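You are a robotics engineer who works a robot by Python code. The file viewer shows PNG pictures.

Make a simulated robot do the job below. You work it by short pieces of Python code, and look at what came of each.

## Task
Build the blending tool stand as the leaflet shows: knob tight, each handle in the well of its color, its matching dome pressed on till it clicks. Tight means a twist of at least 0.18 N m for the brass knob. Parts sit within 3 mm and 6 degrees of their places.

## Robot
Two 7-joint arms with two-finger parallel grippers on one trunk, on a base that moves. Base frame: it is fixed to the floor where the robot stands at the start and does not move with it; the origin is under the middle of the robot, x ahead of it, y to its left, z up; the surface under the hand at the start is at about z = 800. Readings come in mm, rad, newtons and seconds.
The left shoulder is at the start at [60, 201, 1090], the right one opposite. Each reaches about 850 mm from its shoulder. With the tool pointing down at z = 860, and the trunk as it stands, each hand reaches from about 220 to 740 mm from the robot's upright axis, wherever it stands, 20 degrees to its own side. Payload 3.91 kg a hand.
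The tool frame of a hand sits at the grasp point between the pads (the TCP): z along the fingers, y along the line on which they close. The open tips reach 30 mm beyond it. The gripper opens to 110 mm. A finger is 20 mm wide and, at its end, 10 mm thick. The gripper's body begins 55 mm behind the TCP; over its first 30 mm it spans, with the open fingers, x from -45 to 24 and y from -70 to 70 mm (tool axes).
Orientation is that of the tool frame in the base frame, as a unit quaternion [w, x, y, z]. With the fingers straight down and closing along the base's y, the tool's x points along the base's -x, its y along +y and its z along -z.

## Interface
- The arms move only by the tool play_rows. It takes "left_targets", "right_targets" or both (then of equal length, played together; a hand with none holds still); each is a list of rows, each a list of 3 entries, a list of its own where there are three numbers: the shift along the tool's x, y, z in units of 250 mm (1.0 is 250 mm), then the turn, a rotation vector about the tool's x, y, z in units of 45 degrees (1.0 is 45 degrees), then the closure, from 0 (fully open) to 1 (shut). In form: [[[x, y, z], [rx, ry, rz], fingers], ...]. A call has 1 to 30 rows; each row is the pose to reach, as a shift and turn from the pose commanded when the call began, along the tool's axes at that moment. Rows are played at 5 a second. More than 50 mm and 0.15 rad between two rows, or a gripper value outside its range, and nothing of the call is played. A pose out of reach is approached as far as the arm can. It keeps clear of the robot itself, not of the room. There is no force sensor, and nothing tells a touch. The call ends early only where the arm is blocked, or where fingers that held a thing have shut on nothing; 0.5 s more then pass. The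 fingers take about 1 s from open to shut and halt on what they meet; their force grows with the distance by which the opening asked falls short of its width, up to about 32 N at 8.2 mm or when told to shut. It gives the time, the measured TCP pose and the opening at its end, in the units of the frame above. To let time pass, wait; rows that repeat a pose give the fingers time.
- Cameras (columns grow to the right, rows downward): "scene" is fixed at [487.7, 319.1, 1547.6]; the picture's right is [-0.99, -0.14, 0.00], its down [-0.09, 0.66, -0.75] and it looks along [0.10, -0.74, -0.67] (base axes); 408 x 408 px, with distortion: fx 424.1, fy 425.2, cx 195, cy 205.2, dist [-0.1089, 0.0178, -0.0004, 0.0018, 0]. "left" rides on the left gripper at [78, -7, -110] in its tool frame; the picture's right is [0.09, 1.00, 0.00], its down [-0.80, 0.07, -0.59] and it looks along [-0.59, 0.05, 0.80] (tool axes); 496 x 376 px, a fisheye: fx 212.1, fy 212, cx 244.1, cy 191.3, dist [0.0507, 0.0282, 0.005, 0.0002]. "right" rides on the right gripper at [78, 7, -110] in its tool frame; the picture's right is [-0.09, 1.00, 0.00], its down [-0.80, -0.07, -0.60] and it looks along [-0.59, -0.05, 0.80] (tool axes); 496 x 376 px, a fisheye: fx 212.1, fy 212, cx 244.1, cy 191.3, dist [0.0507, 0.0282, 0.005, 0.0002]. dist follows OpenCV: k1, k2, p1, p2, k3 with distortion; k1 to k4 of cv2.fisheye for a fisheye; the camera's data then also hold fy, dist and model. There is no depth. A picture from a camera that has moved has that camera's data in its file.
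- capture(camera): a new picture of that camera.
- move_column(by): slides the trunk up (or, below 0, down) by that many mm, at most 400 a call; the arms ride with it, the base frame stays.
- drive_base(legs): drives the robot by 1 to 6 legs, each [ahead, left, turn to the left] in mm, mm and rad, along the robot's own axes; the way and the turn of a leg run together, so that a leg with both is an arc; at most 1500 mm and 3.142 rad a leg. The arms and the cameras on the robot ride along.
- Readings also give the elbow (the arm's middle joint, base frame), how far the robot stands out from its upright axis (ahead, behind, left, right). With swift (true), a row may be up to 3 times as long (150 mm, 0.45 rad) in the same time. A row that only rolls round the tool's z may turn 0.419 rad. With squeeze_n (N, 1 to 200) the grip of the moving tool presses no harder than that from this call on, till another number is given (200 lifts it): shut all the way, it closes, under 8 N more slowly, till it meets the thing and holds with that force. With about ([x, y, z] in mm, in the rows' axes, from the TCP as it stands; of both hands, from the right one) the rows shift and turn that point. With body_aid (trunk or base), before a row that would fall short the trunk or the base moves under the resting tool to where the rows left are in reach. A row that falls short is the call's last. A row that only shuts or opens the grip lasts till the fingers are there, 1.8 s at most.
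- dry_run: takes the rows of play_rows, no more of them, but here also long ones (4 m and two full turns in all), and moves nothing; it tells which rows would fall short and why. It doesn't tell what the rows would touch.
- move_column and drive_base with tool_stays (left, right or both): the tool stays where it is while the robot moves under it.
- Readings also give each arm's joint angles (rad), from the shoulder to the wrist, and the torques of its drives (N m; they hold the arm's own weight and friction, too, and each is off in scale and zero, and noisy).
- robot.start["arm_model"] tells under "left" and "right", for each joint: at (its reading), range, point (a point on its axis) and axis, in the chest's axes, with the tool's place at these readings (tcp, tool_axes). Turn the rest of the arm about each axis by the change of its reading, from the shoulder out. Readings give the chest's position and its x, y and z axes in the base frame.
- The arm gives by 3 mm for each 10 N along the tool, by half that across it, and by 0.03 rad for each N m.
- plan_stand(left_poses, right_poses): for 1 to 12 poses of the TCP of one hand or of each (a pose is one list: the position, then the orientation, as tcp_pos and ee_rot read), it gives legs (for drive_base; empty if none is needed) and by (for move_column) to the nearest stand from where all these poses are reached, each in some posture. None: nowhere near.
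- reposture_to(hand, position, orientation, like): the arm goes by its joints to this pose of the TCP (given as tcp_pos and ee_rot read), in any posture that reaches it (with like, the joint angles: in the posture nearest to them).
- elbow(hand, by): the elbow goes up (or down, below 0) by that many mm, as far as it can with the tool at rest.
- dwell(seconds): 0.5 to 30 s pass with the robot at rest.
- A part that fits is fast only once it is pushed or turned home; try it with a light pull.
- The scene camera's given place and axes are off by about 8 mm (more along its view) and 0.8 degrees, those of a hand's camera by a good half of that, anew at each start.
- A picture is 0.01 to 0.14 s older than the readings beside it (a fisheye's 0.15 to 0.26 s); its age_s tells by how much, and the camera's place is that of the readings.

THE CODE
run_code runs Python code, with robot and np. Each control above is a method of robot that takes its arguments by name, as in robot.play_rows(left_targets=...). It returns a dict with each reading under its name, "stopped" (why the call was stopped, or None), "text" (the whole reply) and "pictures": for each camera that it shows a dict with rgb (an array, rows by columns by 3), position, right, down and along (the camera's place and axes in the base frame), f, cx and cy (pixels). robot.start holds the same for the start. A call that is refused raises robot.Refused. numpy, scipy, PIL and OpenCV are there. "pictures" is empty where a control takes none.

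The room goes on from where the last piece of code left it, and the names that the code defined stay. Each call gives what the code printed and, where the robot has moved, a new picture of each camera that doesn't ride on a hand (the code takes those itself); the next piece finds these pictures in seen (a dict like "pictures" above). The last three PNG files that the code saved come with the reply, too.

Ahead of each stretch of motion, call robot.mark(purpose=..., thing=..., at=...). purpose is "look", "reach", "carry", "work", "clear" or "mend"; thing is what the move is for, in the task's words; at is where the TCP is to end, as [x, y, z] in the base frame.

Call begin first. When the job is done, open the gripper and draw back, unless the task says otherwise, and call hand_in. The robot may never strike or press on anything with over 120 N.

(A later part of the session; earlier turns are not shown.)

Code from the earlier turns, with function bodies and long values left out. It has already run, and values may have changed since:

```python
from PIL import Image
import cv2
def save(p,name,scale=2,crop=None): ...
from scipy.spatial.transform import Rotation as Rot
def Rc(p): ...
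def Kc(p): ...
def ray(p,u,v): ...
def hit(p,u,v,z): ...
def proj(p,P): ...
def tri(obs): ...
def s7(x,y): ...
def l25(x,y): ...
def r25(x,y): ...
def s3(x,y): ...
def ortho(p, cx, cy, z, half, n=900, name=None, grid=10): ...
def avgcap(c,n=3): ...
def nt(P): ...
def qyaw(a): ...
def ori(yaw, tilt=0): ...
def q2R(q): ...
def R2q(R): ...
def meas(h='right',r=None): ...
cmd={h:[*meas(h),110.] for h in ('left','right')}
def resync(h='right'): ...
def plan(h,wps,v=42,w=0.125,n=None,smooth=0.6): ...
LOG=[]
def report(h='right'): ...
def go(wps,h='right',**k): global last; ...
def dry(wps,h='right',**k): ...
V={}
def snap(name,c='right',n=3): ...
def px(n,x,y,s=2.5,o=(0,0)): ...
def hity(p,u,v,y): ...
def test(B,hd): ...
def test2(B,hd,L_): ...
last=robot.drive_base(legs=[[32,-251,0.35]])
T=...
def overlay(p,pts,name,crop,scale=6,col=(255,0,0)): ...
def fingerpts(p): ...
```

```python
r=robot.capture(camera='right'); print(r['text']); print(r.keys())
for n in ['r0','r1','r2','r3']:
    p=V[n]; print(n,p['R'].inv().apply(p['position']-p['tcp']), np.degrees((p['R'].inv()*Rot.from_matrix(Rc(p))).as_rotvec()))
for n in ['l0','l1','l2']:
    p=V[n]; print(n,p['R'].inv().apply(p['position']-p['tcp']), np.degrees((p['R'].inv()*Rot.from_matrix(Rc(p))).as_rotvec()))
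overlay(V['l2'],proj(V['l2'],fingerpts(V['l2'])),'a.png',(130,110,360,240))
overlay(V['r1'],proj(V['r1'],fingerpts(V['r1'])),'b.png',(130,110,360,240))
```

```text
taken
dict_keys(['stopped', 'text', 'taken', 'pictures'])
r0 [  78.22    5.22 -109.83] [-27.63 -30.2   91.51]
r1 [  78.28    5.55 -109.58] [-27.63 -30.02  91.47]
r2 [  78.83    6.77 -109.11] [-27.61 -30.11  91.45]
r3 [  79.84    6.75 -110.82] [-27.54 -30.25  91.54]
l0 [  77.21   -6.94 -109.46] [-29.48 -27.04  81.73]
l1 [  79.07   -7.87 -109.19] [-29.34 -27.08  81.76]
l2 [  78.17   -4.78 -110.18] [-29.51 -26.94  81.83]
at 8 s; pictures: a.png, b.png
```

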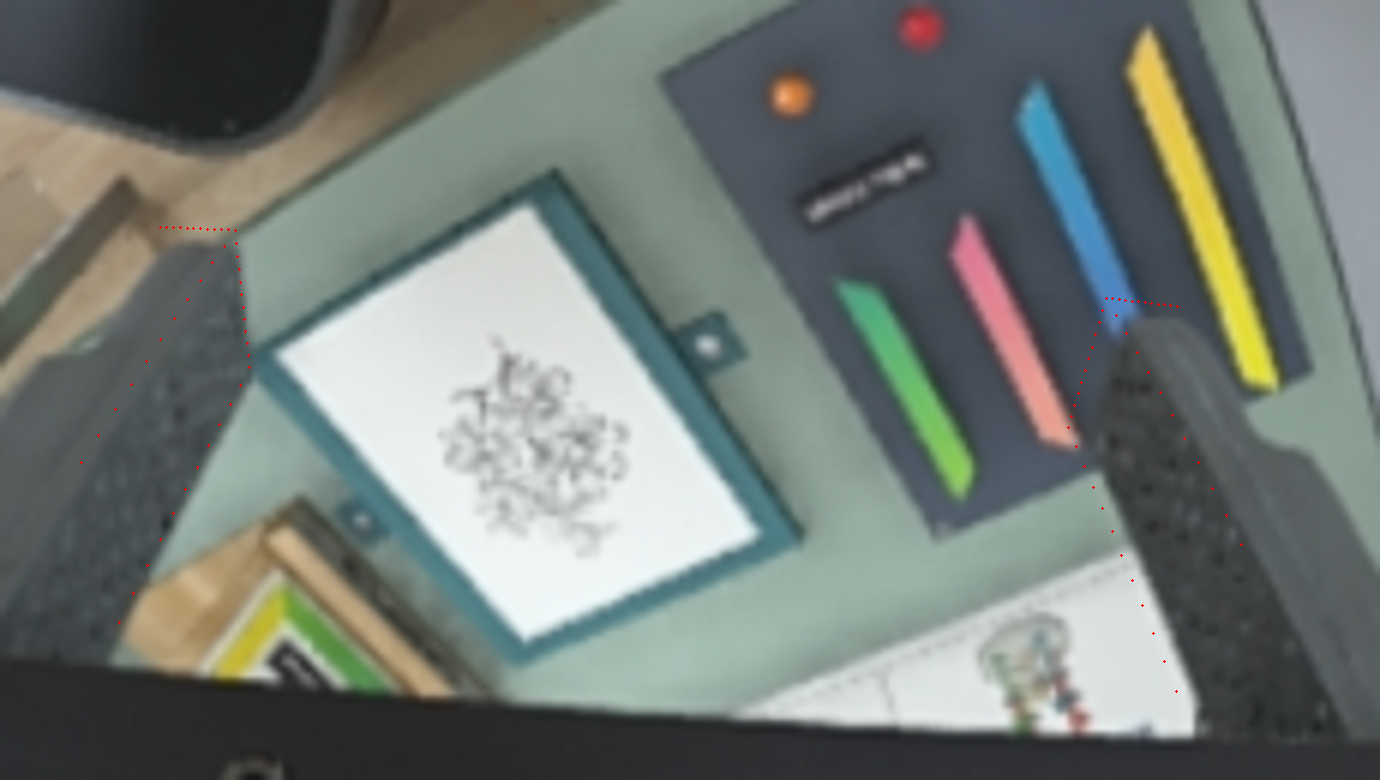

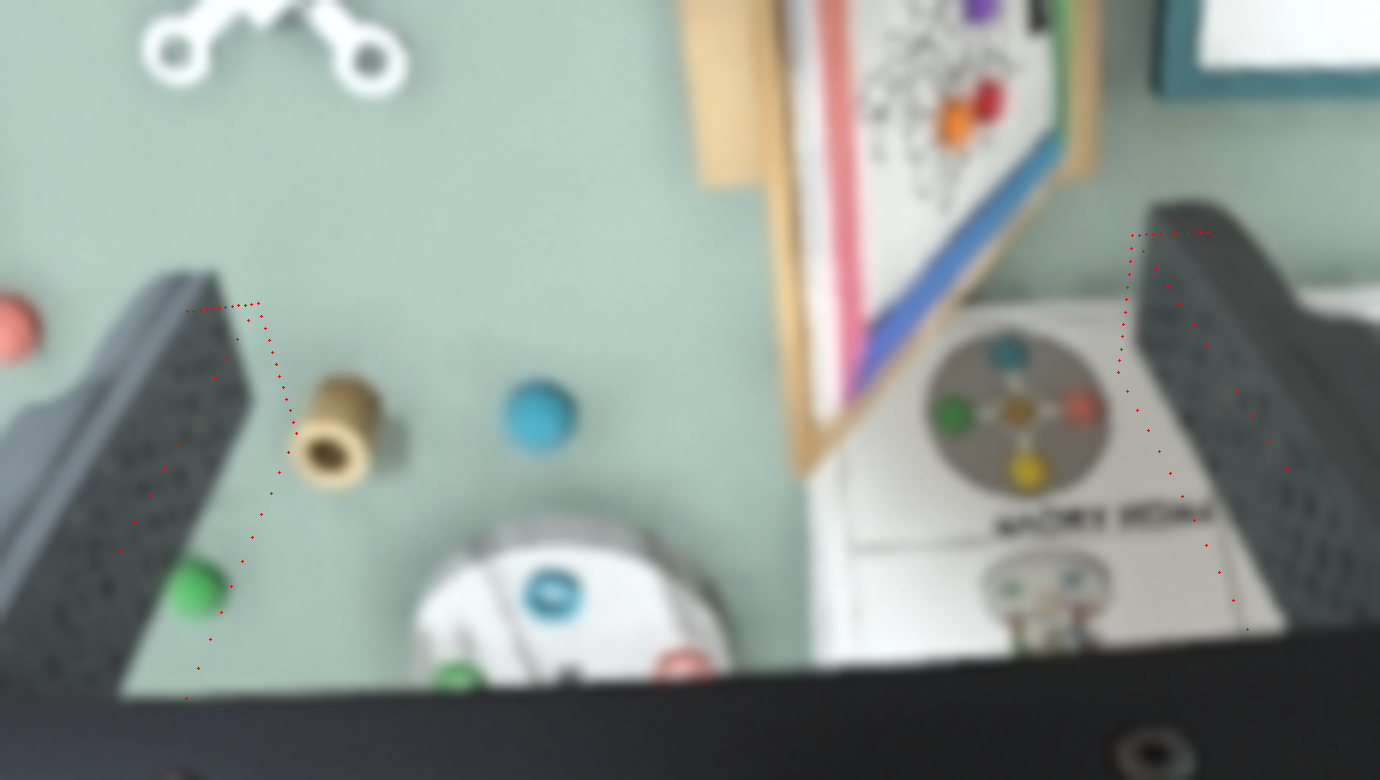

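```python
from scipy.optimize import least_squares
from scipy.spatial import ConvexHull
import time
def circ(c,r,n=28):
    a=np.arange(n)*2*np.pi/n; r=r*(1+(np.pi/n)**2/3)
    return np.c_[c[0]+r*np.cos(a),c[1]+r*np.sin(a),np.full(n,float(c[2]))]
def up(c,d): return np.array(c,float)+[0,0,d]
def tube(c,ro,ri,h):   # c = top centre ; layers = lists of convex point sets to be intersected
    t=circ(c,ro);b=circ(up(c,-h),ro); L_=[[np.r_[t,b]],[t]]
    if ri>0: ti=circ(c,ri); L_+=[[ti],[ti,circ(up(c,-h),ri)]]
    return L_
def dome(c,r,hc,hd):   # c = bottom centre
    P=[circ(c,r)]+[circ(up(c,hc+hd*np.sin(a)),r*np.cos(a)) for a in np.linspace(0,1.5,10)]
    return [[np.vstack(P)]]
def hull2(uv):
    h=ConvexHull(uv); return h.equations,uv[h.vertices]
SS=2
def fitmodel(p,model,x0,sig=1.15,pad=5,excl=None,prior=None,iters=8,show=None,step=0.1,gam=1.0,roi=None):
    """model(x)->layers of world points. excl: list of pixel polygons to leave out"""
    x=np.array(x0,float); img=np.asarray(p['rgb'],float)
    if gam!=1: img=255*(img/255)**gam
    for it in range(iters):
        if it in (0,3):
            allp=proj(p,np.vstack([l[0] for l in model(x)]) if roi is None else roi(x))
            u0,v0=np.maximum(np.floor(allp.min(0)-pad-3),0).astype(int); u1,v1=np.minimum(np.ceil(allp.max(0)+pad+4),[img.shape[1],img.shape[0]]).astype(int)
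            uu,vv=np.meshgrid(u0+(np.arange((u1-u0)*SS)+.5)/SS-.5,v0+(np.arange((v1-v0)*SS)+.5)/SS-.5)
            G=np.stack([uu.ravel(),vv.ravel(),np.ones(uu.size)],1).astype(np.float32)
            a=((uu-uu.mean())/(u1-u0)*2).astype(np.float32);b=((vv-vv.mean())/(v1-v0)*2).astype(np.float32)
            bas=[np.ones_like(a),a,b,a*a,a*b,b*b]
            def sd(P): return (G@hull2(proj(p,P))[0].T.astype(np.float32)).max(1).reshape(uu.shape)
            dn=lambda m:cv2.resize(m,(u1-u0,v1-v0),interpolation=cv2.INTER_AREA)
            dmin=np.min([sd(l[0]) for l in model(x)],0) if roi is None else sd(roi(x))
            W=(dn(dmin)<pad).astype(np.uint8)
            for e in (excl or []): cv2.fillPoly(W,[np.round(np.array(e)-[u0,v0]).astype(np.int32)],0)
            W=W>0; Y=img[v0:v1,u0:u1][W]; wt=np.ones(len(Y))
        def res(x,full=False):
            rem=np.ones(uu.shape,np.float32); ms=[]
            for l in model(x)[::-1]:
                m=np.clip(.5-np.max([sd(P) for P in l],0)*SS,0,1); vis=np.minimum(m,rem) if False else m*rem; ms.append(vis); rem=rem-vis
            ms.append(rem); cols=[];reg=[]
            for m in ms:
                s_=m.sum()+1e-3; aa=a-(m*a).sum()/s_; bb=b-(m*b).sum()/s_
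                for B_,rg in zip([1,aa,bb,aa*aa,aa*bb,bb*bb],[.02,.06,.06,.06,.06,.06]):
                    cols.append(dn(cv2.GaussianBlur((m*B_).astype(np.float32),(0,0),sig*SS))[W]); reg.append(rg)
            A=np.array(cols,float).T; Aw=A*wt[:,None]; reg=np.array(reg); Ym=Y.mean(0)
            co=np.linalg.solve(Aw.T@Aw+np.diag(reg**2),Aw.T@((Y-Ym)*wt[:,None]))
            E=A@co+Ym-Y
            return E if full else np.r_[(E*wt[:,None]).ravel(),(co*reg[:,None]).ravel()]
        r0=res(x); J=np.array([(res(x+step*e)-r0)/step for e in np.eye(len(x))]).T
        H=J.T@J; g=J.T@r0
        if prior is not None:
            Pw=np.diag((10/np.array(prior,float))**2); H=H+Pw; g=g+Pw@(x-np.array(x0))
        dx=-np.linalg.solve(H+1e-3*np.eye(len(x)),g); x+=np.clip(dx,-3,3)
        E=res(x,True); en=np.linalg.norm(E,axis=1)
        if it>=3: wt=1/np.sqrt(1+(en/(3*np.median(en)+2))**2)
    if show is not None:
        o=img[v0:v1,u0:u1].copy(); s_=o*0; s_[W]=Y+E
        k=max(2,int(220/max(o.shape[:2]))); O=cv2.resize(np.clip(o,0,255).astype(np.uint8),None,fx=k,fy=k,interpolation=cv2.INTER_CUBIC)
        for l in model(x):
            for P in l[:1]: cv2.polylines(O,[np.round(((hull2(proj(p,P))[1]-[u0,v0]+.5)*k-.5)*16).astype(np.int32)],True,(255,0,255),1,cv2.LINE_AA,4)
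        show.append(np.hstack([O,cv2.resize(np.clip(s_,0,255).astype(np.uint8),None,fx=k,fy=k,interpolation=cv2.INTER_CUBIC)]))
    return x,np.sqrt((E**2).mean())
def sheet(ims,name,nc=3):
    h=max(i.shape[0] for i in ims);w=max(i.shape[1] for i in ims); o=np.zeros((h*((len(ims)+nc-1)//nc),w*min(nc,len(ims)),3),np.uint8)
    for k,i in enumerate(ims): o[k//nc*h:k//nc*h+i.shape[0],k%nc*w:k%nc*w+i.shape[1]]=i
    Image.fromarray(o).save(name)
t0=time.time(); sh=[]
p=V['r3']; c0=hit(*px('r3',568,286),836)
for gam in (1,2.2):
  for sig in (0.9,1.1,1.3):
    print(gam,sig,fitmodel(p,lambda x:tube([x[0],x[1],836],x[2],x[3],x[4]),[c0[0],c0[1],15,8.7,38],sig=sig,show=sh,gam=gam))
print(time.time()-t0); sheet(sh,'a.png')
```

```text
1 0.9 (array([ 559.5 , -558.15,   15.39,    8.82,   37.34]), np.float64(3.490921866469478))
1 1.1 (array([ 559.49, -558.16,   15.42,    8.81,   37.17]), np.float64(3.492583725445453))
1 1.3 (array([ 559.49, -558.16,   15.41,    8.83,   36.96]), np.float64(3.8239768532693392))
2.2 0.9 (array([ 559.4 , -558.13,   15.22,    9.32,   38.71]), np.float64(2.73541168048282))
2.2 1.1 (array([ 559.39, -558.13,   15.21,    9.34,   38.65]), np.float64(2.80242699626665))
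2.2 1.3 (array([ 559.39, -558.14,   15.14,    9.4 ,   38.92]), np.float64(3.119384776107271))
3.0009665489196777
at 8 s; pictures: a.png
```

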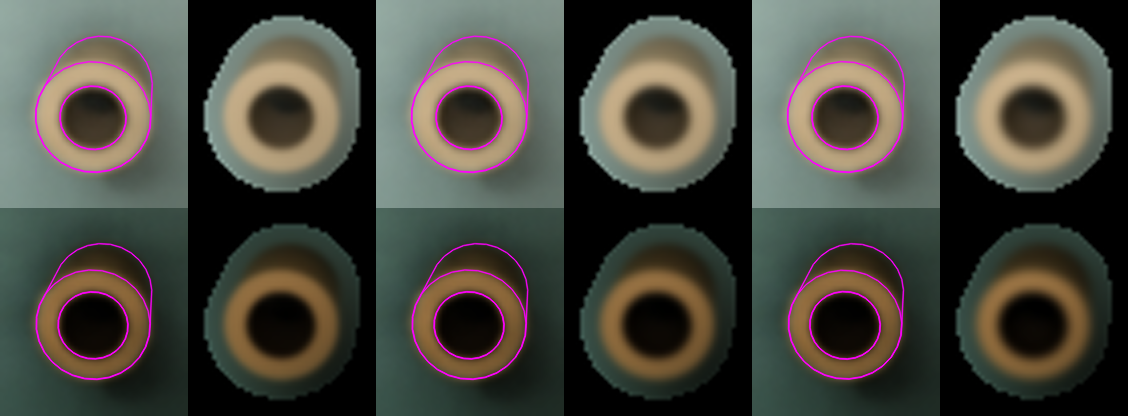

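```python
Rm0=Rot.from_matrix(np.mean([(V[n]['R'].inv()*Rot.from_matrix(Rc(V[n]))).as_matrix() for n in ['r0','r1','r2','r3']],0)); tm0=np.array([78.3,6.8,-110.])
mount=np.array([-9,1,9,0,0,0.])
def initview(p):
    if 'Rt' not in p:
        p['Rt']=Rot.from_matrix(Rc(p))*Rm0.inv(); p['tpic']=p['position']-p['Rt'].apply(tm0); p['d']=np.zeros(6); p['obs']={}; p['fobs']={}
        p['t0']=(p['tpic']+p['tcp'])/2
    setview(p)
def toolpose(p,d=None):
    d=p['d'] if d is None else d
    return p['t0']+d[:3],Rot.from_rotvec(np.radians(d[3:]))*p['Rt']
def camof(p,t,R,m):
    M=(R*Rot.from_rotvec(np.radians(m[3:6]))*Rm0).as_matrix()
    return dict(position=t+R.apply(tm0+m[:3]),right=M[:,0],down=M[:,1],along=M[:,2])
def setview(p): p.update(camof(p,*toolpose(p),mount))
def toolview(p): q=dict(p); q.update(camof(p,np.zeros(3),Rot.identity(),mount)); return q
def box(x0,x1,y0,y1,z0,z1,n=4): return np.array([[x,y,z] for x in (x0,x1) for y in (y0,y1) for z in np.linspace(z0,z1,n)],float)
def fexcl(p,m=2.0):
    q=toolview(p); w=p['w']/2; E=[[(0,224),(120,222),(250,220),(396,204),(495,204),(495,375),(0,375)]]
    for s in (-1,1):
        E.append(hull2(proj(q,box(-10-m,10+m,s*(w-m),s*(w+10+m),-60,30+m/2)))[1]); E.append(hull2(proj(q,box(-10-m,13+m,s*(w+4),s*(w+17+m),-60,6)))[1])
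    return E
OBJ={ # name: [ref point, model(c,g), g]
'sleeve':[[566,-561,828],lambda c,g:tube(c,*g),[15,9,38]],
'knob':[[555,-643,815],lambda c,g:[[np.r_[circ(up(c,-g[1]),g[2]),circ(up(c,-g[3]),g[2])]]]+tube(c,g[0],0,g[1]),[13,13,9,25]],
'washer':[[576,-780,796],lambda c,g:tube(c,*g),[12.5,4.5,6]]}
for k,c in dict(g=[617,-685],b=[604,-492],p=[466,-671],y=[369,-209]).items(): OBJ[k+'dome']=[c+[790],lambda c,g:dome(c,*g),[15,5,13]]
for k,c in dict(g=[704,-588.5],y=[770.5,-558],p=[740,-491],b=[673,-521.5]).items(): OBJ[k+'well']=[c+[816],lambda c,g:tube(c,*g),[12.5,6.5,7]]
for n in ['r0','r1','r2','r3']: initview(V[n])
V['r3']['w']=81
GAM=2.2
def observe(n,k,uv=None,sh=None,free=None,excl=(),pad=4,store=True):
    p=V[n]; c,mod,g=OBJ[k]; c=np.array(c,float)
    if uv is not None: c=hit(*px(n,*uv),c[2]+(7 if 'dome' in k else 0))*[1,1,0]+[0,0,c[2]]
    fr=list(free or [])
    def gg(x): g2=np.array(g,float); g2[fr]=x[2:]; return g2
    x,e=fitmodel(p,lambda x:mod([x[0],x[1],c[2]],gg(x)),list(c[:2])+[g[i] for i in fr],sig=1.0,gam=GAM,excl=fexcl(p)+list(excl),show=sh,pad=pad,prior=[10,10]+[2]*len(fr))
    if store: p['obs'][k]=proj(p,[x[0],x[1],c[2]])
    print(n,k,x,'z %.1f'%c[2],'rms %.1f'%e)
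    return x
for k,(a,z) in dict(c1=((393,212),797),c2=((480,215),797),c3=((479,300),797),c4=((398,296),797)).items(): OBJ[k]=[hit(*px('r1',*a),z),lambda c,g:tube(c,*g),[12.5,6.5,6]]
for k,a in dict(gh=(222,392),ph=(196,332),bh=(170,265),yh=(144,193)).items(): OBJ[k]=[hit(*px('r1',*a),885),lambda c,g:tube(c,g[0],0,g[2])+[[circ(c,g[1])]],[15.5,12,5]]
M={'r0':dict(sleeve=(488,505),gdome=(405,527),bdome=(562,509),ydome=(842,284),gh=(303,390),ph=(300,330),bh=(300,263),yh=(302,188),c1=(514,283),c2=(590,316),c3=(556,381),c4=(486,351)),
'r1':dict(sleeve=(461,464),gdome=(405,520),bdome=(549,448),ydome=(748,63),pdome=(326,411),gh=(222,392),ph=(196,332),bh=(170,265),yh=(144,193),c1=(393,212),c2=(480,215),c3=(479,300),c4=(398,296),bwell=(555,523)),
'r2':dict(sleeve=(413,203),gdome=(311,283),bdome=(520,230),pdome=(272,104),knob=(319,208),washer=(213,262),gwell=(426,368),ywell=(476,430),pwell=(543,393),bwell=(493,325),c3=(514,19)),
'r3':dict(sleeve=(568,286),bdome=(731,303),pdome=(290,151),knob=(396,310),washer=(240,402),gwell=(600,525),bwell=(706,457),pwell=(773,537))}
sh=[]
for n,d in M.items():
    for k,a in d.items(): observe(n,k,a,sh,free=[0,1,2] if n=='r3' else [0,1] if 'dome' not in k else [0])
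sheet(sh[:24],'a.png',4);sheet(sh[24:],'b.png',4)
```

```text
Traceback (most recent call last):
  File "code15", line 49, in <module>
    for k,a in d.items(): observe(n,k,a,sh,free=[0,1,2] if n=='r3' else [0,1] if 'dome' not in k else [0])
                          ~~~~~~~^^^^^^^^^^^^^^^^^^^^^^^^^^^^^^^^^^^^^^^^^^^^^^^^^^^^^^^^^^^^^^^^^^^^^^^^^
  File "code15", line 37, in observe
    x,e=fitmodel(p,lambda x:mod([x[0],x[1],c[2]],gg(x)),list(c[:2])+[g[i] for i in fr],sig=1.0,gam=GAM,excl=fexcl(p)+list(excl),show=sh,pad=pad,prior=[10,10]+[2]*len(fr))
                                                                                                            ~~~~~^^^
  File "code15", line 19, in fexcl
    q=toolview(p); w=p['w']/2; E=[[(0,224),(120,222),(250,220),(396,204),(495,204),(495,375),(0,375)]]
                     ~^^^^^
KeyError: 'w'
at 8 s; pictures: none, as the robot has not moved
```

```python
V['r0']['w']=110
sh=[]
for n,d in M.items():
    for k,a in d.items(): observe(n,k,a,sh,free=[0,1,2] if n=='r3' else [0,1] if 'dome' not in k else [0])
sheet(sh[:24],'a.png',4);sheet(sh[24:],'b.png',4)
def observe_fingers(n,sh=None):
    p=V[n]; q=toolview(p); w=p['w']/2
    for s in (-1,1):
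        def mod(x):
            y=s*w+x[1]
            return [[box(x[0]-x[2],x[0]+x[2],y,y+s*10,0,30,2)],[box(x[0]-x[2],x[0]+x[2],y,y+s*.01,0,30,2)]]
        x,e=fitmodel(q,mod,[0,0,10],sig=1.0,gam=GAM,show=sh,pad=4,roi=lambda x:box(x[0]-10,x[0]+10,s*w+x[1],s*(w+2)+x[1],20,30,2))
        p['fobs'][s]=proj(q,[[x[0]-x[2],s*w+x[1],30],[x[0]+x[2],s*w+x[1],30]]); print(n,s,x,e)
sh=[]
for n in M: observe_fingers(n,sh)
sheet(sh,'c.png',4)
```

```text
r0 sleeve [ 568.55 -562.89   15.01    9.56] z 828.0 rms 3.6
r0 gdome [ 620.44 -683.84   15.08] z 790.0 rms 2.2
r0 bdome [ 606.24 -492.69   15.43] z 790.0 rms 2.4
r0 ydome [ 370.55 -208.36   15.31] z 790.0 rms 2.0
r0 gh [ 388.09 -673.52   17.42   12.71] z 885.0 rms 13.4
r0 ph [ 338.86 -655.74   17.06   14.08] z 885.0 rms 13.0
r0 bh [ 287.8  -637.48   19.06   13.11] z 885.0 rms 15.7
r0 yh [ 236.47 -618.57   18.16   13.09] z 885.0 rms 12.8
r0 c1 [ 352.29 -498.68   13.26    7.54] z 797.0 rms 24.6
r0 c2 [ 388.98 -437.93   13.37    6.87] z 797.0 rms 24.0
r0 c3 [ 448.21 -474.52   13.06    5.82] z 797.0 rms 25.6
r0 c4 [ 411.11 -534.83   13.18    5.99] z 797.0 rms 25.1
r1 sleeve [ 567.23 -562.68   15.17    9.19] z 828.0 rms 8.2
r1 gdome [ 617.68 -685.03   15.6 ] z 790.0 rms 1.5
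r1 bdome [ 604.92 -492.59   15.55] z 790.0 rms 2.3
r1 ydome [ 367.78 -207.25   14.84] z 790.0 rms 2.2
r1 pdome [ 467.89 -674.95   15.99] z 790.0 rms 8.3
r1 gh [ 388.47 -672.3    16.72   11.02] z 885.0 rms 19.1
r1 ph [ 337.82 -656.45   19.41   12.83] z 885.0 rms 17.6
r1 bh [ 286.34 -637.5    16.37   12.75] z 885.0 rms 20.8
r1 yh [ 235.1  -618.86   16.77   12.42] z 885.0 rms 20.9
r1 c1 [ 349.68 -498.     12.95    6.49] z 797.0 rms 29.5
r1 c2 [ 386.63 -437.39   12.68    6.5 ] z 797.0 rms 30.2
r1 c3 [ 447.06 -474.64   13.41    6.32] z 797.0 rms 30.2
r1 c4 [ 410.49 -535.27   13.35    6.22] z 797.0 rms 29.5
r1 bwell [ 677.67 -524.64   12.72    7.75] z 816.0 rms 10.2
r2 sleeve [ 567.03 -560.84   15.25    9.16] z 828.0 rms 7.2
r2 gdome [ 617.99 -683.27   15.58] z 790.0 rms 5.1
r2 bdome [ 604.93 -490.43   15.21] z 790.0 rms 1.4
r2 pdome [ 468.09 -672.75   16.45] z 790.0 rms 8.4
r2 knob [ 557.74 -644.87   13.82   15.08] z 815.0 rms 10.4
r2 washer [ 576.85 -779.37   13.16    5.19] z 796.0 rms 2.7
r2 gwell [ 706.11 -587.38   13.18    8.48] z 816.0 rms 8.1
r2 ywell [ 771.92 -557.14   13.31    6.86] z 816.0 rms 9.0
r2 pwell [ 742.93 -491.52   15.41    7.91] z 816.0 rms 4.5
r2 bwell [ 675.38 -520.75   13.59    7.67] z 816.0 rms 4.0
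r2 c3 [ 448.13 -472.74   12.79    6.68] z 797.0 rms 16.4
r3 sleeve [ 568.84 -558.45   15.12    9.26   38.4 ] z 828.0 rms 2.6
r3 bdome [ 606.02 -487.15   14.93    5.95   13.2 ] z 790.0 rms 1.2
r3 pdome [ 469.69 -671.2    17.88    2.46   13.49] z 790.0 rms 7.6
r3 knob [ 558.22 -643.56   13.11   15.25   12.05] z 815.0 rms 5.5
r3 washer [ 578.97 -779.08   13.58    4.51    4.21] z 796.0 rms 2.6
r3 gwell [ 712.24 -583.98   13.16    7.03    8.37] z 816.0 rms 3.8
r3 bwell [ 680.59 -516.24   13.14    6.99    7.45] z 816.0 rms 1.8
r3 pwell [ 747.86 -485.07   12.8     6.49    7.45] z 816.0 rms 1.2
r0 -1 [0.92 1.66 9.51] 2.7061057249062976
r0 1 [-0.66  0.43  9.29] 8.455506157887044
r1 -1 [0.86 1.67 9.53] 2.754816927362149
r1 1 [-0.17  0.44  9.36] 5.606158105374744
r2 -1 [0.97 1.73 9.36] 13.097569792527121
r2 1 [-0.47  0.47  9.23] 15.216629711491363
r3 -1 [0.74 1.03 9.44] 1.1081668083656169
r3 1 [ 3.56 -2.26  5.92] 5.845303731908808
at 8 s; pictures: a.png, b.png, c.png
```

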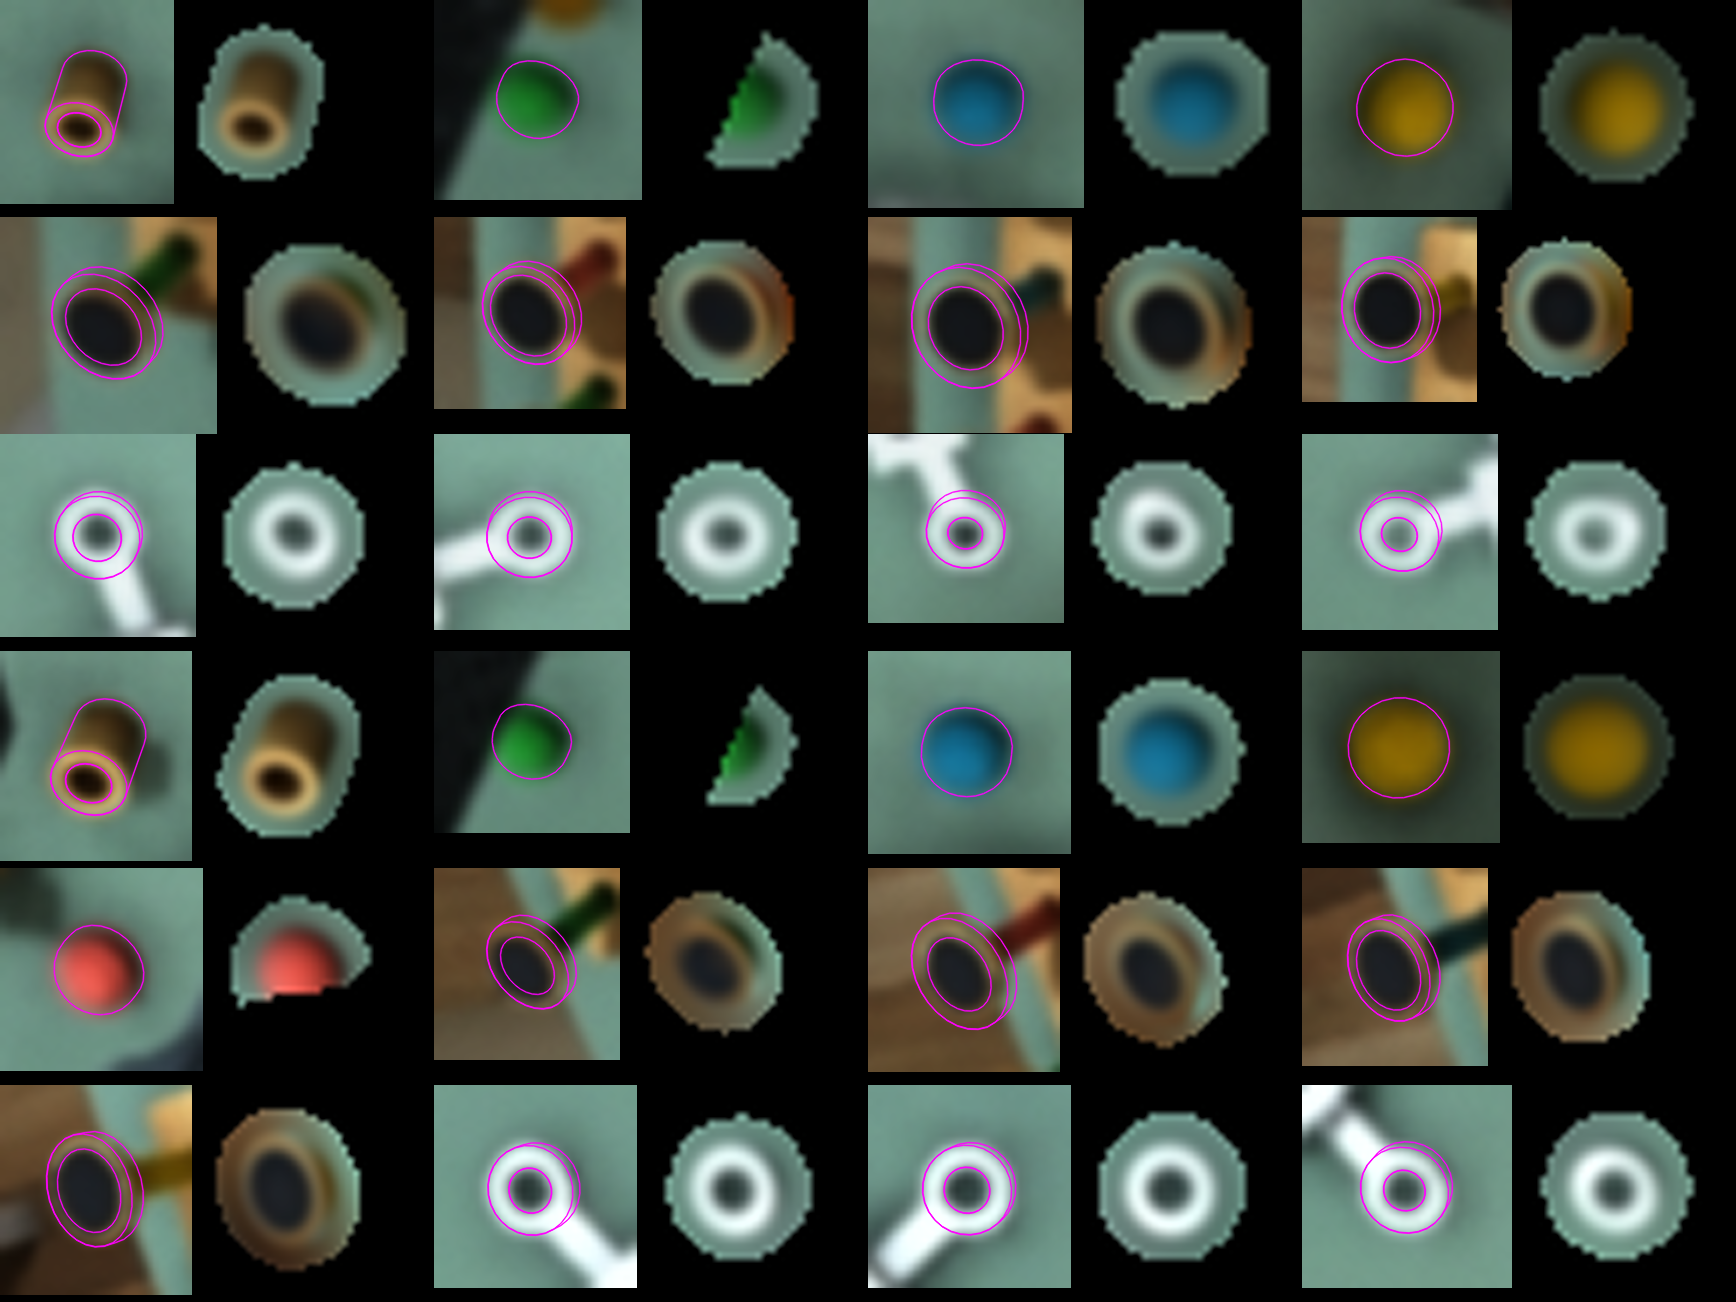

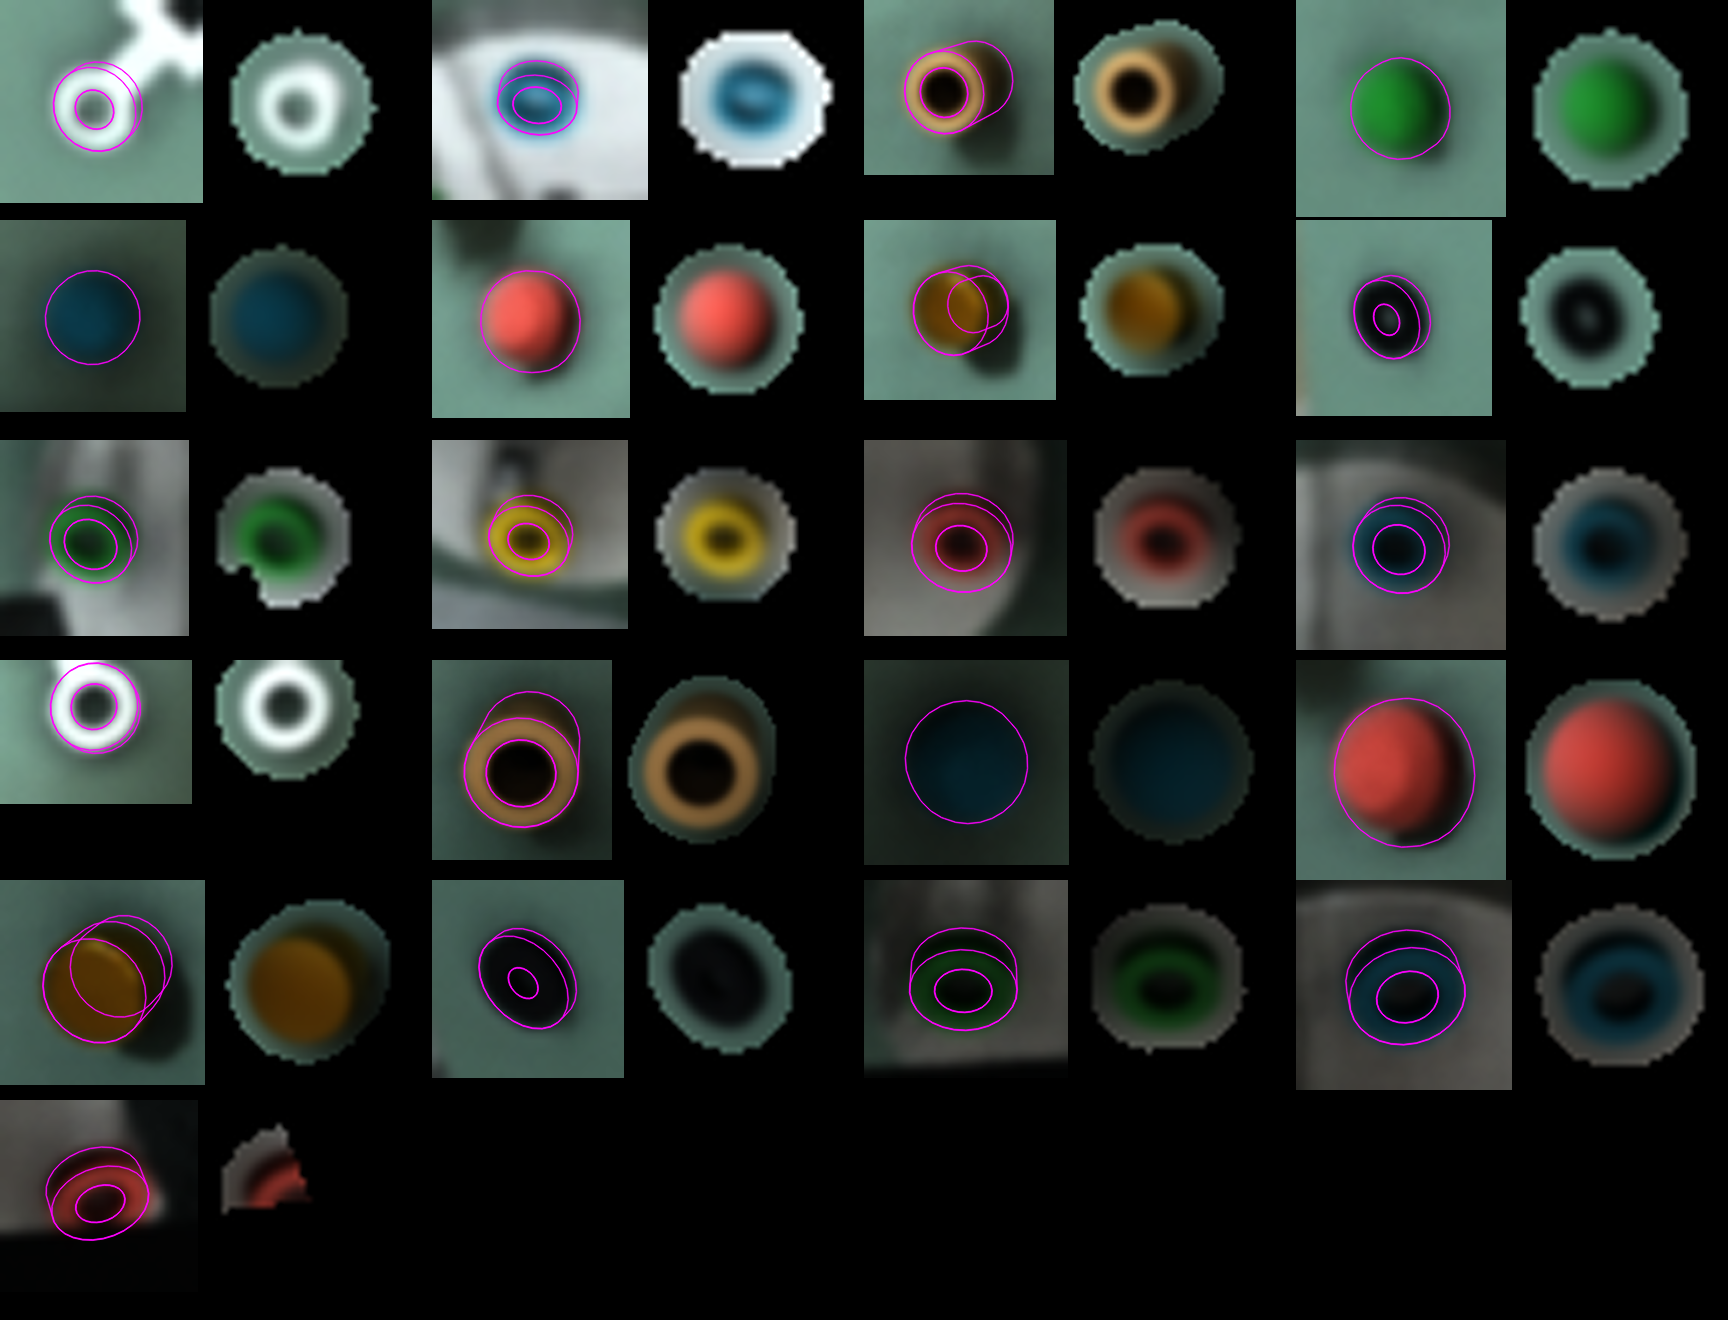

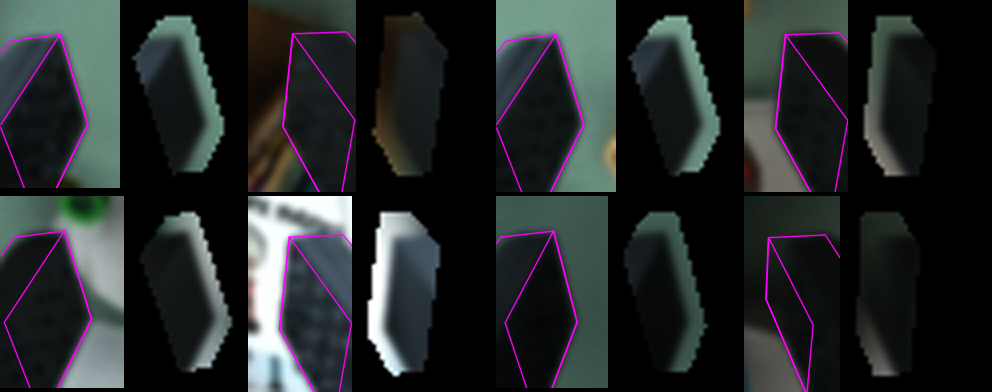

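```python
del V['r3']['fobs'][1]; V['r3']['obs'].pop('pwell'); V['r3']['w']=80.0
SIG={'sleeve':.15,'bdome':.2,'ydome':.2,'pdome':.7,'gdome':.4,'knob':.4}
WOFF=[0.]
def BA(names=None,verbose=True,extra=None):
    global mount
    names=names or [n for n in V if n[0]=='r' and 'obs' in V[n]]
    keys=[k for k in OBJ if any(k in V[n]['obs'] for n in names)]
    nk=len(keys); c0=np.array([OBJ[k][0] for k in keys],float)
    x0=np.r_[mount,0,0,0,0,c0.ravel(),np.zeros(6*len(names))]
    def f(x,rep=False):
        m=x[:6]; wo=x[6]; pre=x[7:10]; C=x[10:10+3*nk].reshape(-1,3); D=x[10+3*nk:].reshape(-1,6)
        r=[m[:3]/8,m[3:]/.5,[wo/.3],pre/[2,2,.2],((C-c0)/30).ravel()]
        for n,d in zip(names,D):
            p=V[n]; r+=[d[:3]/.7,d[3:]/.17]; d=d.copy()
            if n in('r0','r1'): d[:2]+=pre[:2]+np.radians(pre[2])*np.array([-p['t0'][1],p['t0'][0]]); d[5]+=pre[2]
            q=dict(p); q.update(camof(p,*toolpose(p,d),m))
            ks=[k for k in p['obs'] if k in keys]
            if ks:
                e=proj(q,C[[keys.index(k) for k in ks]])-np.array([p['obs'][k] for k in ks])
                z=e/np.array([SIG.get(k,.25) for k in ks])[:,None]; r.append((z/(1+(z/2)**2)**.25).ravel())
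                if rep and verbose: print(n,'d',d,{k:tuple(np.round(a,1).tolist()) for k,a in zip(ks,e) if np.abs(a).max()>.35})
            if rep: p['d']=d
            if p['fobs']: q.update(camof(p,np.zeros(3),Rot.identity(),m))
            for s,o in p['fobs'].items():
                y=s*(p['w']/2+wo); e=(proj(q,[[-10,y,30],[10,y,30]])-o).mean(0); r.append(e/.4)
                if rep and verbose: print('   finger',s,e)
        K=dict(zip(keys,C))
        for grp in (['gdome','bdome','pdome','ydome'],['gwell','bwell','pwell','ywell'],['c1','c2','c3','c4'],['gh','bh','ph','yh']):
            z=np.array([K[k][2] for k in grp if k in K])
            if len(z): r.append((z-z.mean())/.2)
        if all(k+'well' in K for k in 'gbpy'):
            r.append((K['gwell']+K['pwell']-K['bwell']-K['ywell'])[:2]/.2); a=K['ywell']-K['bwell'];b=K['pwell']-K['gwell']; r.append([(a[0]-b[1])/.2,(a[1]+b[0])/.2])
        if extra: r.append(extra(K))
        return np.concatenate(r)
    s=least_squares(f,x0,method='lm'); f(s.x,True); mount=s.x[:6]; sd=np.sqrt(np.diag(np.linalg.inv(s.jac.T@s.jac)))
    print('cost',2*s.cost,'dof',len(s.fun)-len(x0),'mount',mount,'+-',sd[:6],'wo,pre',s.x[6:10])
    for i,k in enumerate(keys):
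        OBJ[k][0]=s.x[10+3*i:13+3*i].copy()
        if verbose: print(k,OBJ[k][0],sd[10+3*i:13+3*i])
    for n in V:
        if n[0]=='r' and 'obs' in V[n]: setview(V[n])
BA()
for n in M: p=V[n]; t,R=toolpose(p); print(n,'tcp',p['tcp']-t,'pic',p['tpic']-t, 'cmd',(p['cmd'][0]-t) if 'cmd' in p else '')
```

```text
r0 d [ 0.39 -0.5   0.45 -0.02 -0.04  0.06] {}
   finger -1 [-0.26  0.13]
   finger 1 [ 0.01 -0.4 ]
r1 d [ 0.41 -0.63 -0.42  0.01 -0.08  0.  ] {'gh': (-0.4, -0.0)}
   finger -1 [-0.29  0.07]
   finger 1 [-0.07  0.21]
r2 d [-0.31  0.37 -0.02  0.08  0.11  0.01] {'pwell': (0.2, -0.4)}
   finger -1 [-0.32  0.19]
   finger 1 [-0.08 -0.16]
r3 d [ 0.26 -0.32 -0.08  0.03 -0.02 -0.1 ] {}
   finger -1 [ 0.99 -0.02]
cost 36.801369749851986 dof 122 mount [-8.08 -0.94  7.4  -0.11 -0.08 -0.68] +- [0.65 0.68 0.81 0.2  0.21 0.15] wo,pre [ 0.19  0.29 -0.61  0.01]
sleeve [ 567.19 -558.62  835.14] [0.96 0.87 1.93]
knob [ 559.22 -645.43  814.84] [1.5  3.42 6.48]
washer [ 579.14 -772.69  804.27] [1.59 4.81 5.19]
gdome [ 618.61 -677.73  798.2 ] [1.4  1.73 1.92]
bdome [ 603.15 -488.66  798.19] [1.14 0.93 1.9 ]
pdome [ 471.47 -669.27  798.18] [1.35 1.71 1.92]
ydome [ 366.72 -210.76  798.18] [1.39 1.47 1.92]
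gwell [ 701.5  -580.43  830.  ] [1.37 1.16 1.89]
ywell [ 765.33 -550.44  829.92] [1.62 1.2  1.9 ]
pwell [ 735.37 -486.6   829.99] [1.53 1.04 1.91]
bwell [ 671.47 -516.57  829.89] [1.27 0.97 1.89]
c1 [ 352.49 -498.08  802.47] [1.12 1.07 2.07]
c2 [ 388.25 -437.55  802.48] [1.1  0.99 2.07]
c3 [ 448.25 -473.53  802.45] [1.05 0.88 2.06]
c4 [ 412.36 -533.77  802.46] [1.1  1.08 2.07]
gh [ 391.91 -672.87  887.29] [1.2  1.66 2.29]
ph [ 341.99 -656.29  887.34] [1.19 1.6  2.29]
bh [ 290.65 -638.34  887.33] [1.26 1.58 2.29]
yh [ 239.36 -620.2   887.32] [1.37 1.6  2.3 ]
r0 tcp [-0.48  1.32 -0.4 ] pic [-0.3  -0.32 -0.5 ] cmd 
r1 tcp [-0.2   1.1   0.67] pic [-0.62  0.17  0.17] cmd [ 0.    1.   -1.23]
r2 tcp [ 0.58 -0.4   0.47] pic [ 0.03 -0.34 -0.43] cmd [ 0.58 -0.4   0.47]
r3 tcp [ 0.52  0.35 -0.34] pic [-1.03  0.3   0.51] cmd [-0.58 -0.45  0.36]
at 8 s; pictures: none, as the robot has not moved
```

```python
V['r3']['w']=81.5
go([([567,-558.6,885],ori(15),56)])
def view(n):
    p=snap(n); initview(p); return p
save(view('r4'),'a.png',2.5)
```

```text
t 9.7 stop None | pos [ 567.2 -557.5  884.9] err [ 0.2  1.1 -0.1] rot err deg [-0.26  0.2   0.29] w 57.8
   q [0.724, 0.471, 0.026, 1.838, -0.471, 0.653, -0.269] tau [-3.06, -12.44, 1.64, -3.88, -0.02, -0.02, -0.1] elbow [374.8, -557.6, 1338.5] chest [77.1, -239.7, 1090.2]
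at 10 s; pictures: scene, a.png
```

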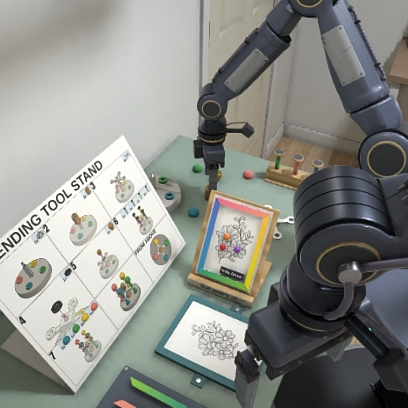

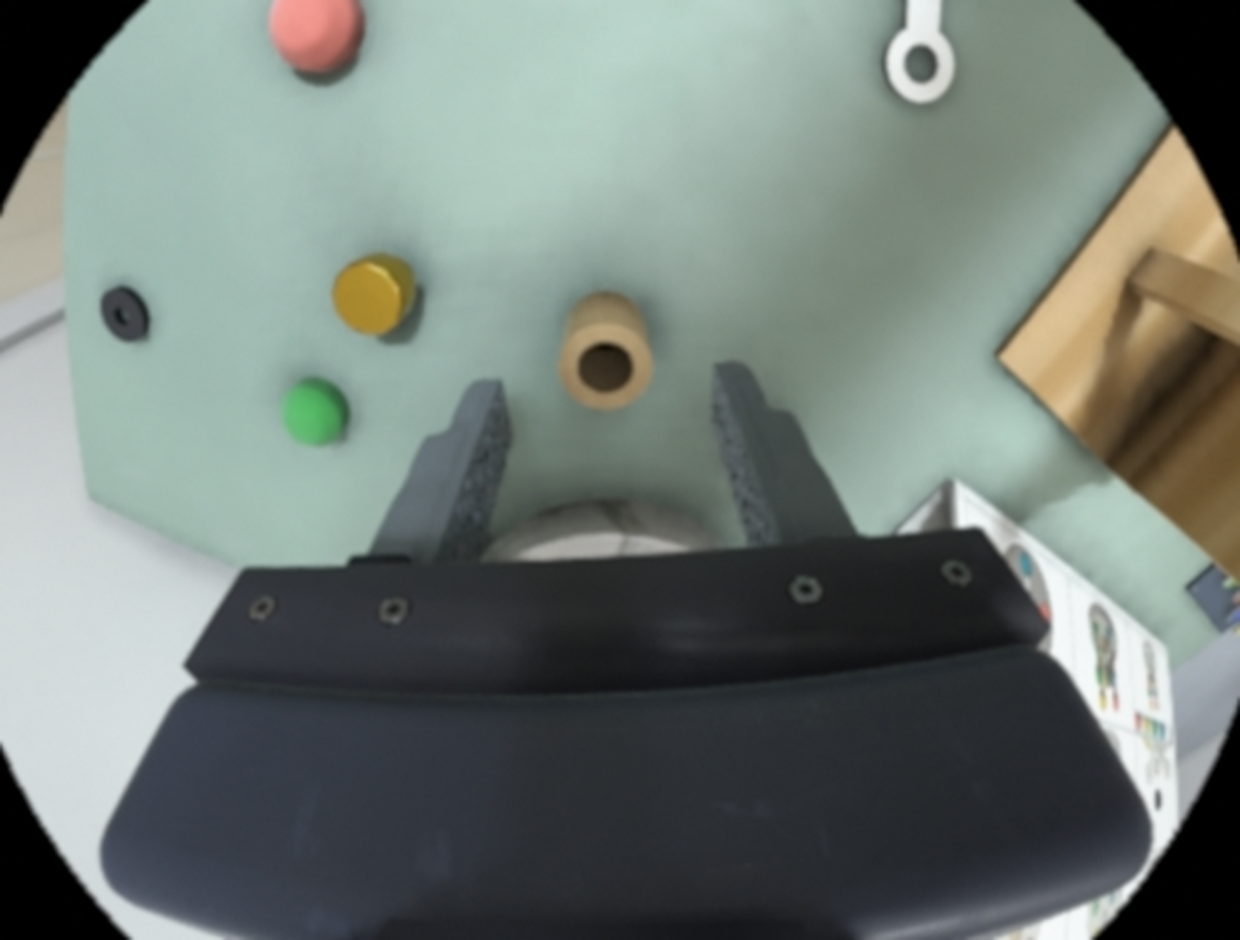

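```python
OBJ['knob'][2]=[13,15,9,26];OBJ['washer'][2]=[13,4.5,5]
for k in 'gbpy': OBJ[k+'well'][2]=[12.7,6.8,7.5]; OBJ[k+'dome'][2]=[15,6,13]
for GAM in (1.0,1.5,2.2):
    print(GAM)
    for n in ('r2','r3','r4'): observe(n,'sleeve',free=[0,1,2],store=False)
    observe_fingers('r4')
GAM=1.5
sh=[]
observe('r4','sleeve',sh=sh,free=[0,1,2]);observe('r4','gdome',(314,411),sh,[0,1,2]);observe('r4','knob',(368,299),sh,[0,1]);observe('r4','washer',(123,315),sh,[0,1,2]);observe('r4','c3',(920,64),sh,[0,1,2],excl=[[(355,0),(385,0),(385,13),(355,13)]])
observe('r3','knob',(396,310),sh,[0,1]);observe('r2','knob',(319,208),sh,[0])
observe_fingers('r4',sh)
sheet(sh,'a.png');BA()
```

```text
1.0
r2 sleeve [ 567.23 -558.8    15.96    8.16   31.67] z 835.1 rms 7.2
r3 sleeve [ 567.32 -558.62   14.92    8.54   36.58] z 835.1 rms 3.2
r4 sleeve [ 566.01 -558.89   14.77    8.59   34.82] z 835.1 rms 3.3
r4 -1 [-0.03 -0.38  9.39] 3.2155576739260763
r4 1 [1.17 0.46 8.41] 2.6669202829098664
1.5
r2 sleeve [ 567.16 -558.73   15.51    8.57   32.84] z 835.1 rms 7.5
r3 sleeve [ 567.29 -558.62   14.9     8.76   36.88] z 835.1 rms 3.1
r4 sleeve [ 565.97 -558.87   14.74    8.76   35.01] z 835.1 rms 3.3
r4 -1 [ 0.01 -0.37  9.4 ] 2.979306741298682
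r4 1 [1.08 0.44 8.54] 2.429549848801672
2.2
r2 sleeve [ 567.06 -558.71   15.04    9.03   34.64] z 835.1 rms 7.0
r3 sleeve [ 567.23 -558.6    14.78    9.04   37.47] z 835.1 rms 2.7
r4 sleeve [ 565.95 -558.86   14.71    8.96   35.35] z 835.1 rms 2.9
r4 -1 [ 0.1  -0.34  9.36] 2.349403437029207
r4 1 [1.   0.4  8.67] 1.7872450095260075
r4 sleeve [ 565.97 -558.87   14.74    8.76   35.01] z 835.1 rms 3.3
r4 gdome [ 621.75 -677.6    16.08    1.21   14.07] z 798.2 rms 4.6
r4 knob [ 562.2  -644.63   13.13   14.39] z 814.8 rms 7.0
r4 washer [ 583.75 -772.35   12.68    4.63    7.77] z 804.3 rms 4.2
r4 c3 [ 447.12 -477.18   12.5     6.32    3.65] z 802.5 rms 2.4
r3 knob [ 559.32 -645.27   13.2    14.26] z 814.8 rms 6.7
r2 knob [ 561.1  -645.71   14.92] z 814.8 rms 9.8
r4 -1 [ 0.01 -0.37  9.4 ] 2.979306741298682
r4 1 [1.08 0.44 8.54] 2.429549848801672
r0 d [-0.87 -0.72  0.5  -0.1  -0.07  0.2 ] {}
   finger -1 [-0.09  0.09]
   finger 1 [ 0.07 -0.68]
r1 d [-0.74 -0.57 -0.32 -0.03 -0.1   0.15] {'gdome': (0.2, 0.5), 'pdome': (0.3, 0.5), 'gh': (-0.4, -0.0)}
   finger -1 [-0.12  0.03]
   finger 1 [-0.01 -0.07]
r2 d [-0.36  0.16 -0.18  0.1   0.14  0.14] {'gdome': (-0.1, 0.6), 'knob': (-0.2, -0.5), 'pwell': (0.2, -0.4)}
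   finger -1 [-0.15  0.15]
   finger 1 [-0.02 -0.45]
r3 d [ 0.12 -0.19 -0.52  0.02 -0.04  0.2 ] {'pdome': (-0.2, -0.4), 'knob': (0.3, 0.8)}
   finger -1 [0.16 0.01]
r4 d [ 0.39  0.16  0.52  0.09  0.08 -0.63] {'gdome': (0.2, -0.9)}
   finger -1 [ 0.38 -0.15]
   finger 1 [-0.19  1.03]
cost 77.3491421183197 dof 136 mount [-8.06 -1.39  6.97 -0.26 -0.05 -0.65] +- [0.59 0.56 0.73 0.17 0.19 0.14] wo,pre [ 0.28 -1.27 -1.11  0.08]
sleeve [ 567.16 -558.58  834.08] [0.73 0.55 1.29]
knob [ 559.61 -642.44  819.85] [1.19 1.54 3.11]
washer [ 578.55 -765.67  810.41] [1.24 2.62 2.79]
gdome [ 619.75 -677.9   797.82] [1.19 1.25 1.47]
bdome [ 602.85 -488.18  797.79] [0.91 0.66 1.45]
pdome [ 471.71 -669.28  797.79] [1.12 1.34 1.47]
ydome [ 365.39 -210.15  797.79] [1.21 1.2  1.46]
gwell [ 701.16 -579.56  830.22] [1.13 0.86 1.53]
ywell [ 764.81 -549.52  830.15] [1.35 0.96 1.55]
pwell [ 734.79 -485.86  830.21] [1.29 0.83 1.55]
bwell [ 671.07 -515.89  830.1 ] [1.06 0.71 1.53]
c1 [ 351.75 -498.42  800.9 ] [0.89 0.93 1.4 ]
c2 [ 387.54 -437.6   800.91] [0.89 0.87 1.4 ]
c3 [ 447.49 -473.82  800.87] [0.79 0.67 1.37]
c4 [ 411.92 -534.14  800.89] [0.87 0.88 1.4 ]
gh [ 391.58 -673.72  886.1 ] [1.01 1.45 1.89]
ph [ 341.47 -657.19  886.15] [0.99 1.41 1.89]
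bh [ 289.92 -639.29  886.14] [1.04 1.41 1.89]
yh [ 238.43 -621.2   886.13] [1.11 1.46 1.89]
at 10 s; pictures: a.png
```

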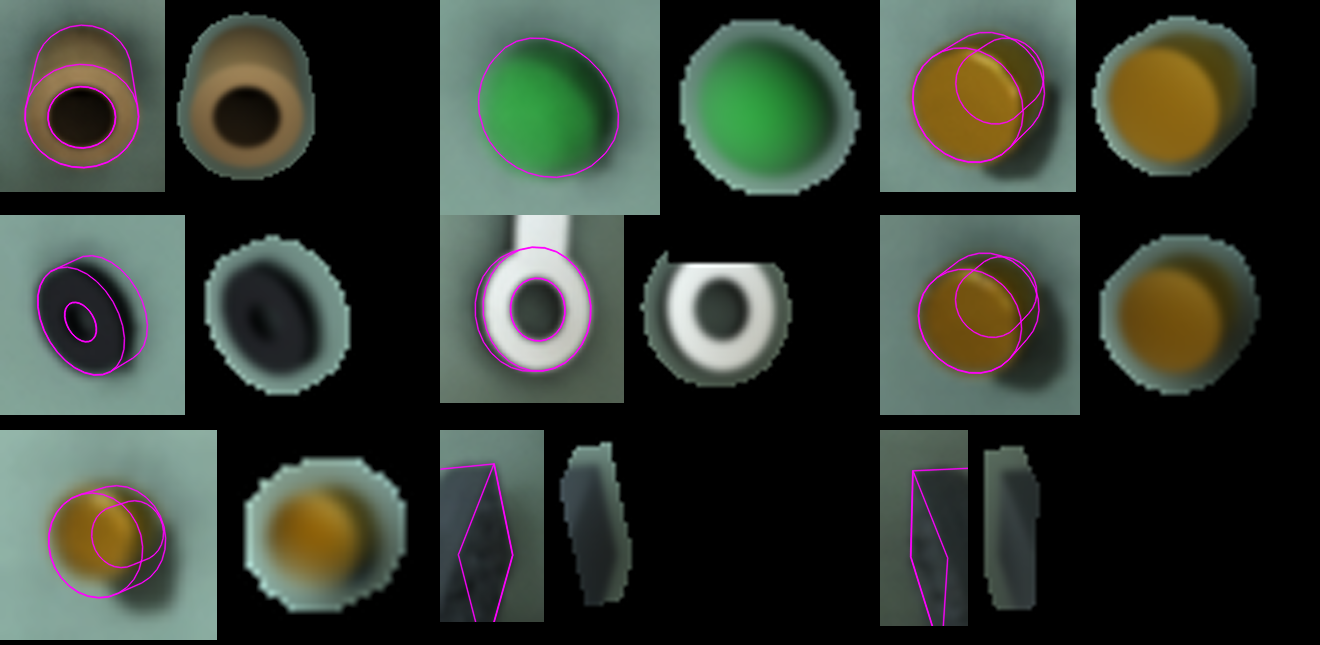

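```python
GAM=2.2
def grip(w,h='right',**k):
    global last
    last=robot.play_rows(**{h+'_targets':[[[0,0,0],[0,0,0],float(np.clip(1-w/110,0,1))]]},**k); cmd[h]=[cmd[h][0],cmd[h][1],w]; LOG.append((cmd[h],last)); report(h)
go([([567,-558.8,841],None,46)],v=25)
view('r5')
grip(0,squeeze_n=25)
view('r6')
save(V['r5'],'a.png',2.5);save(V['r6'],'b.png',6,(160,100,340,240))
```

```text
t 10.9 stop None | pos [ 566.8 -558.2  840.7] err [-0.2  0.6 -0.3] rot err deg [-0.11 -0.01  0.17] w 45.8
   q [0.726, 0.579, -0.009, 1.833, -0.503, 0.545, -0.241] tau [-3.17, -13.71, 1.56, -3.34, -0.02, 0.04, -0.06] elbow [402.1, -560.4, 1313.9] chest [77.1, -239.6, 1090.2]
t 12.3 stop None | pos [ 566.7 -558.1  841. ] err [-0.3  0.7  0. ] rot err deg [0.08 0.24 0.06] w 27.9
   q [0.726, 0.579, -0.009, 1.831, -0.501, 0.55, -0.241] tau [-3.39, -11.87, 1.65, -3.03, 0.0, -0.03, -0.08] elbow [400.4, -560.5, 1313.3] chest [77.1, -239.6, 1090.3]
at 12 s; pictures: scene, a.png, b.png
```

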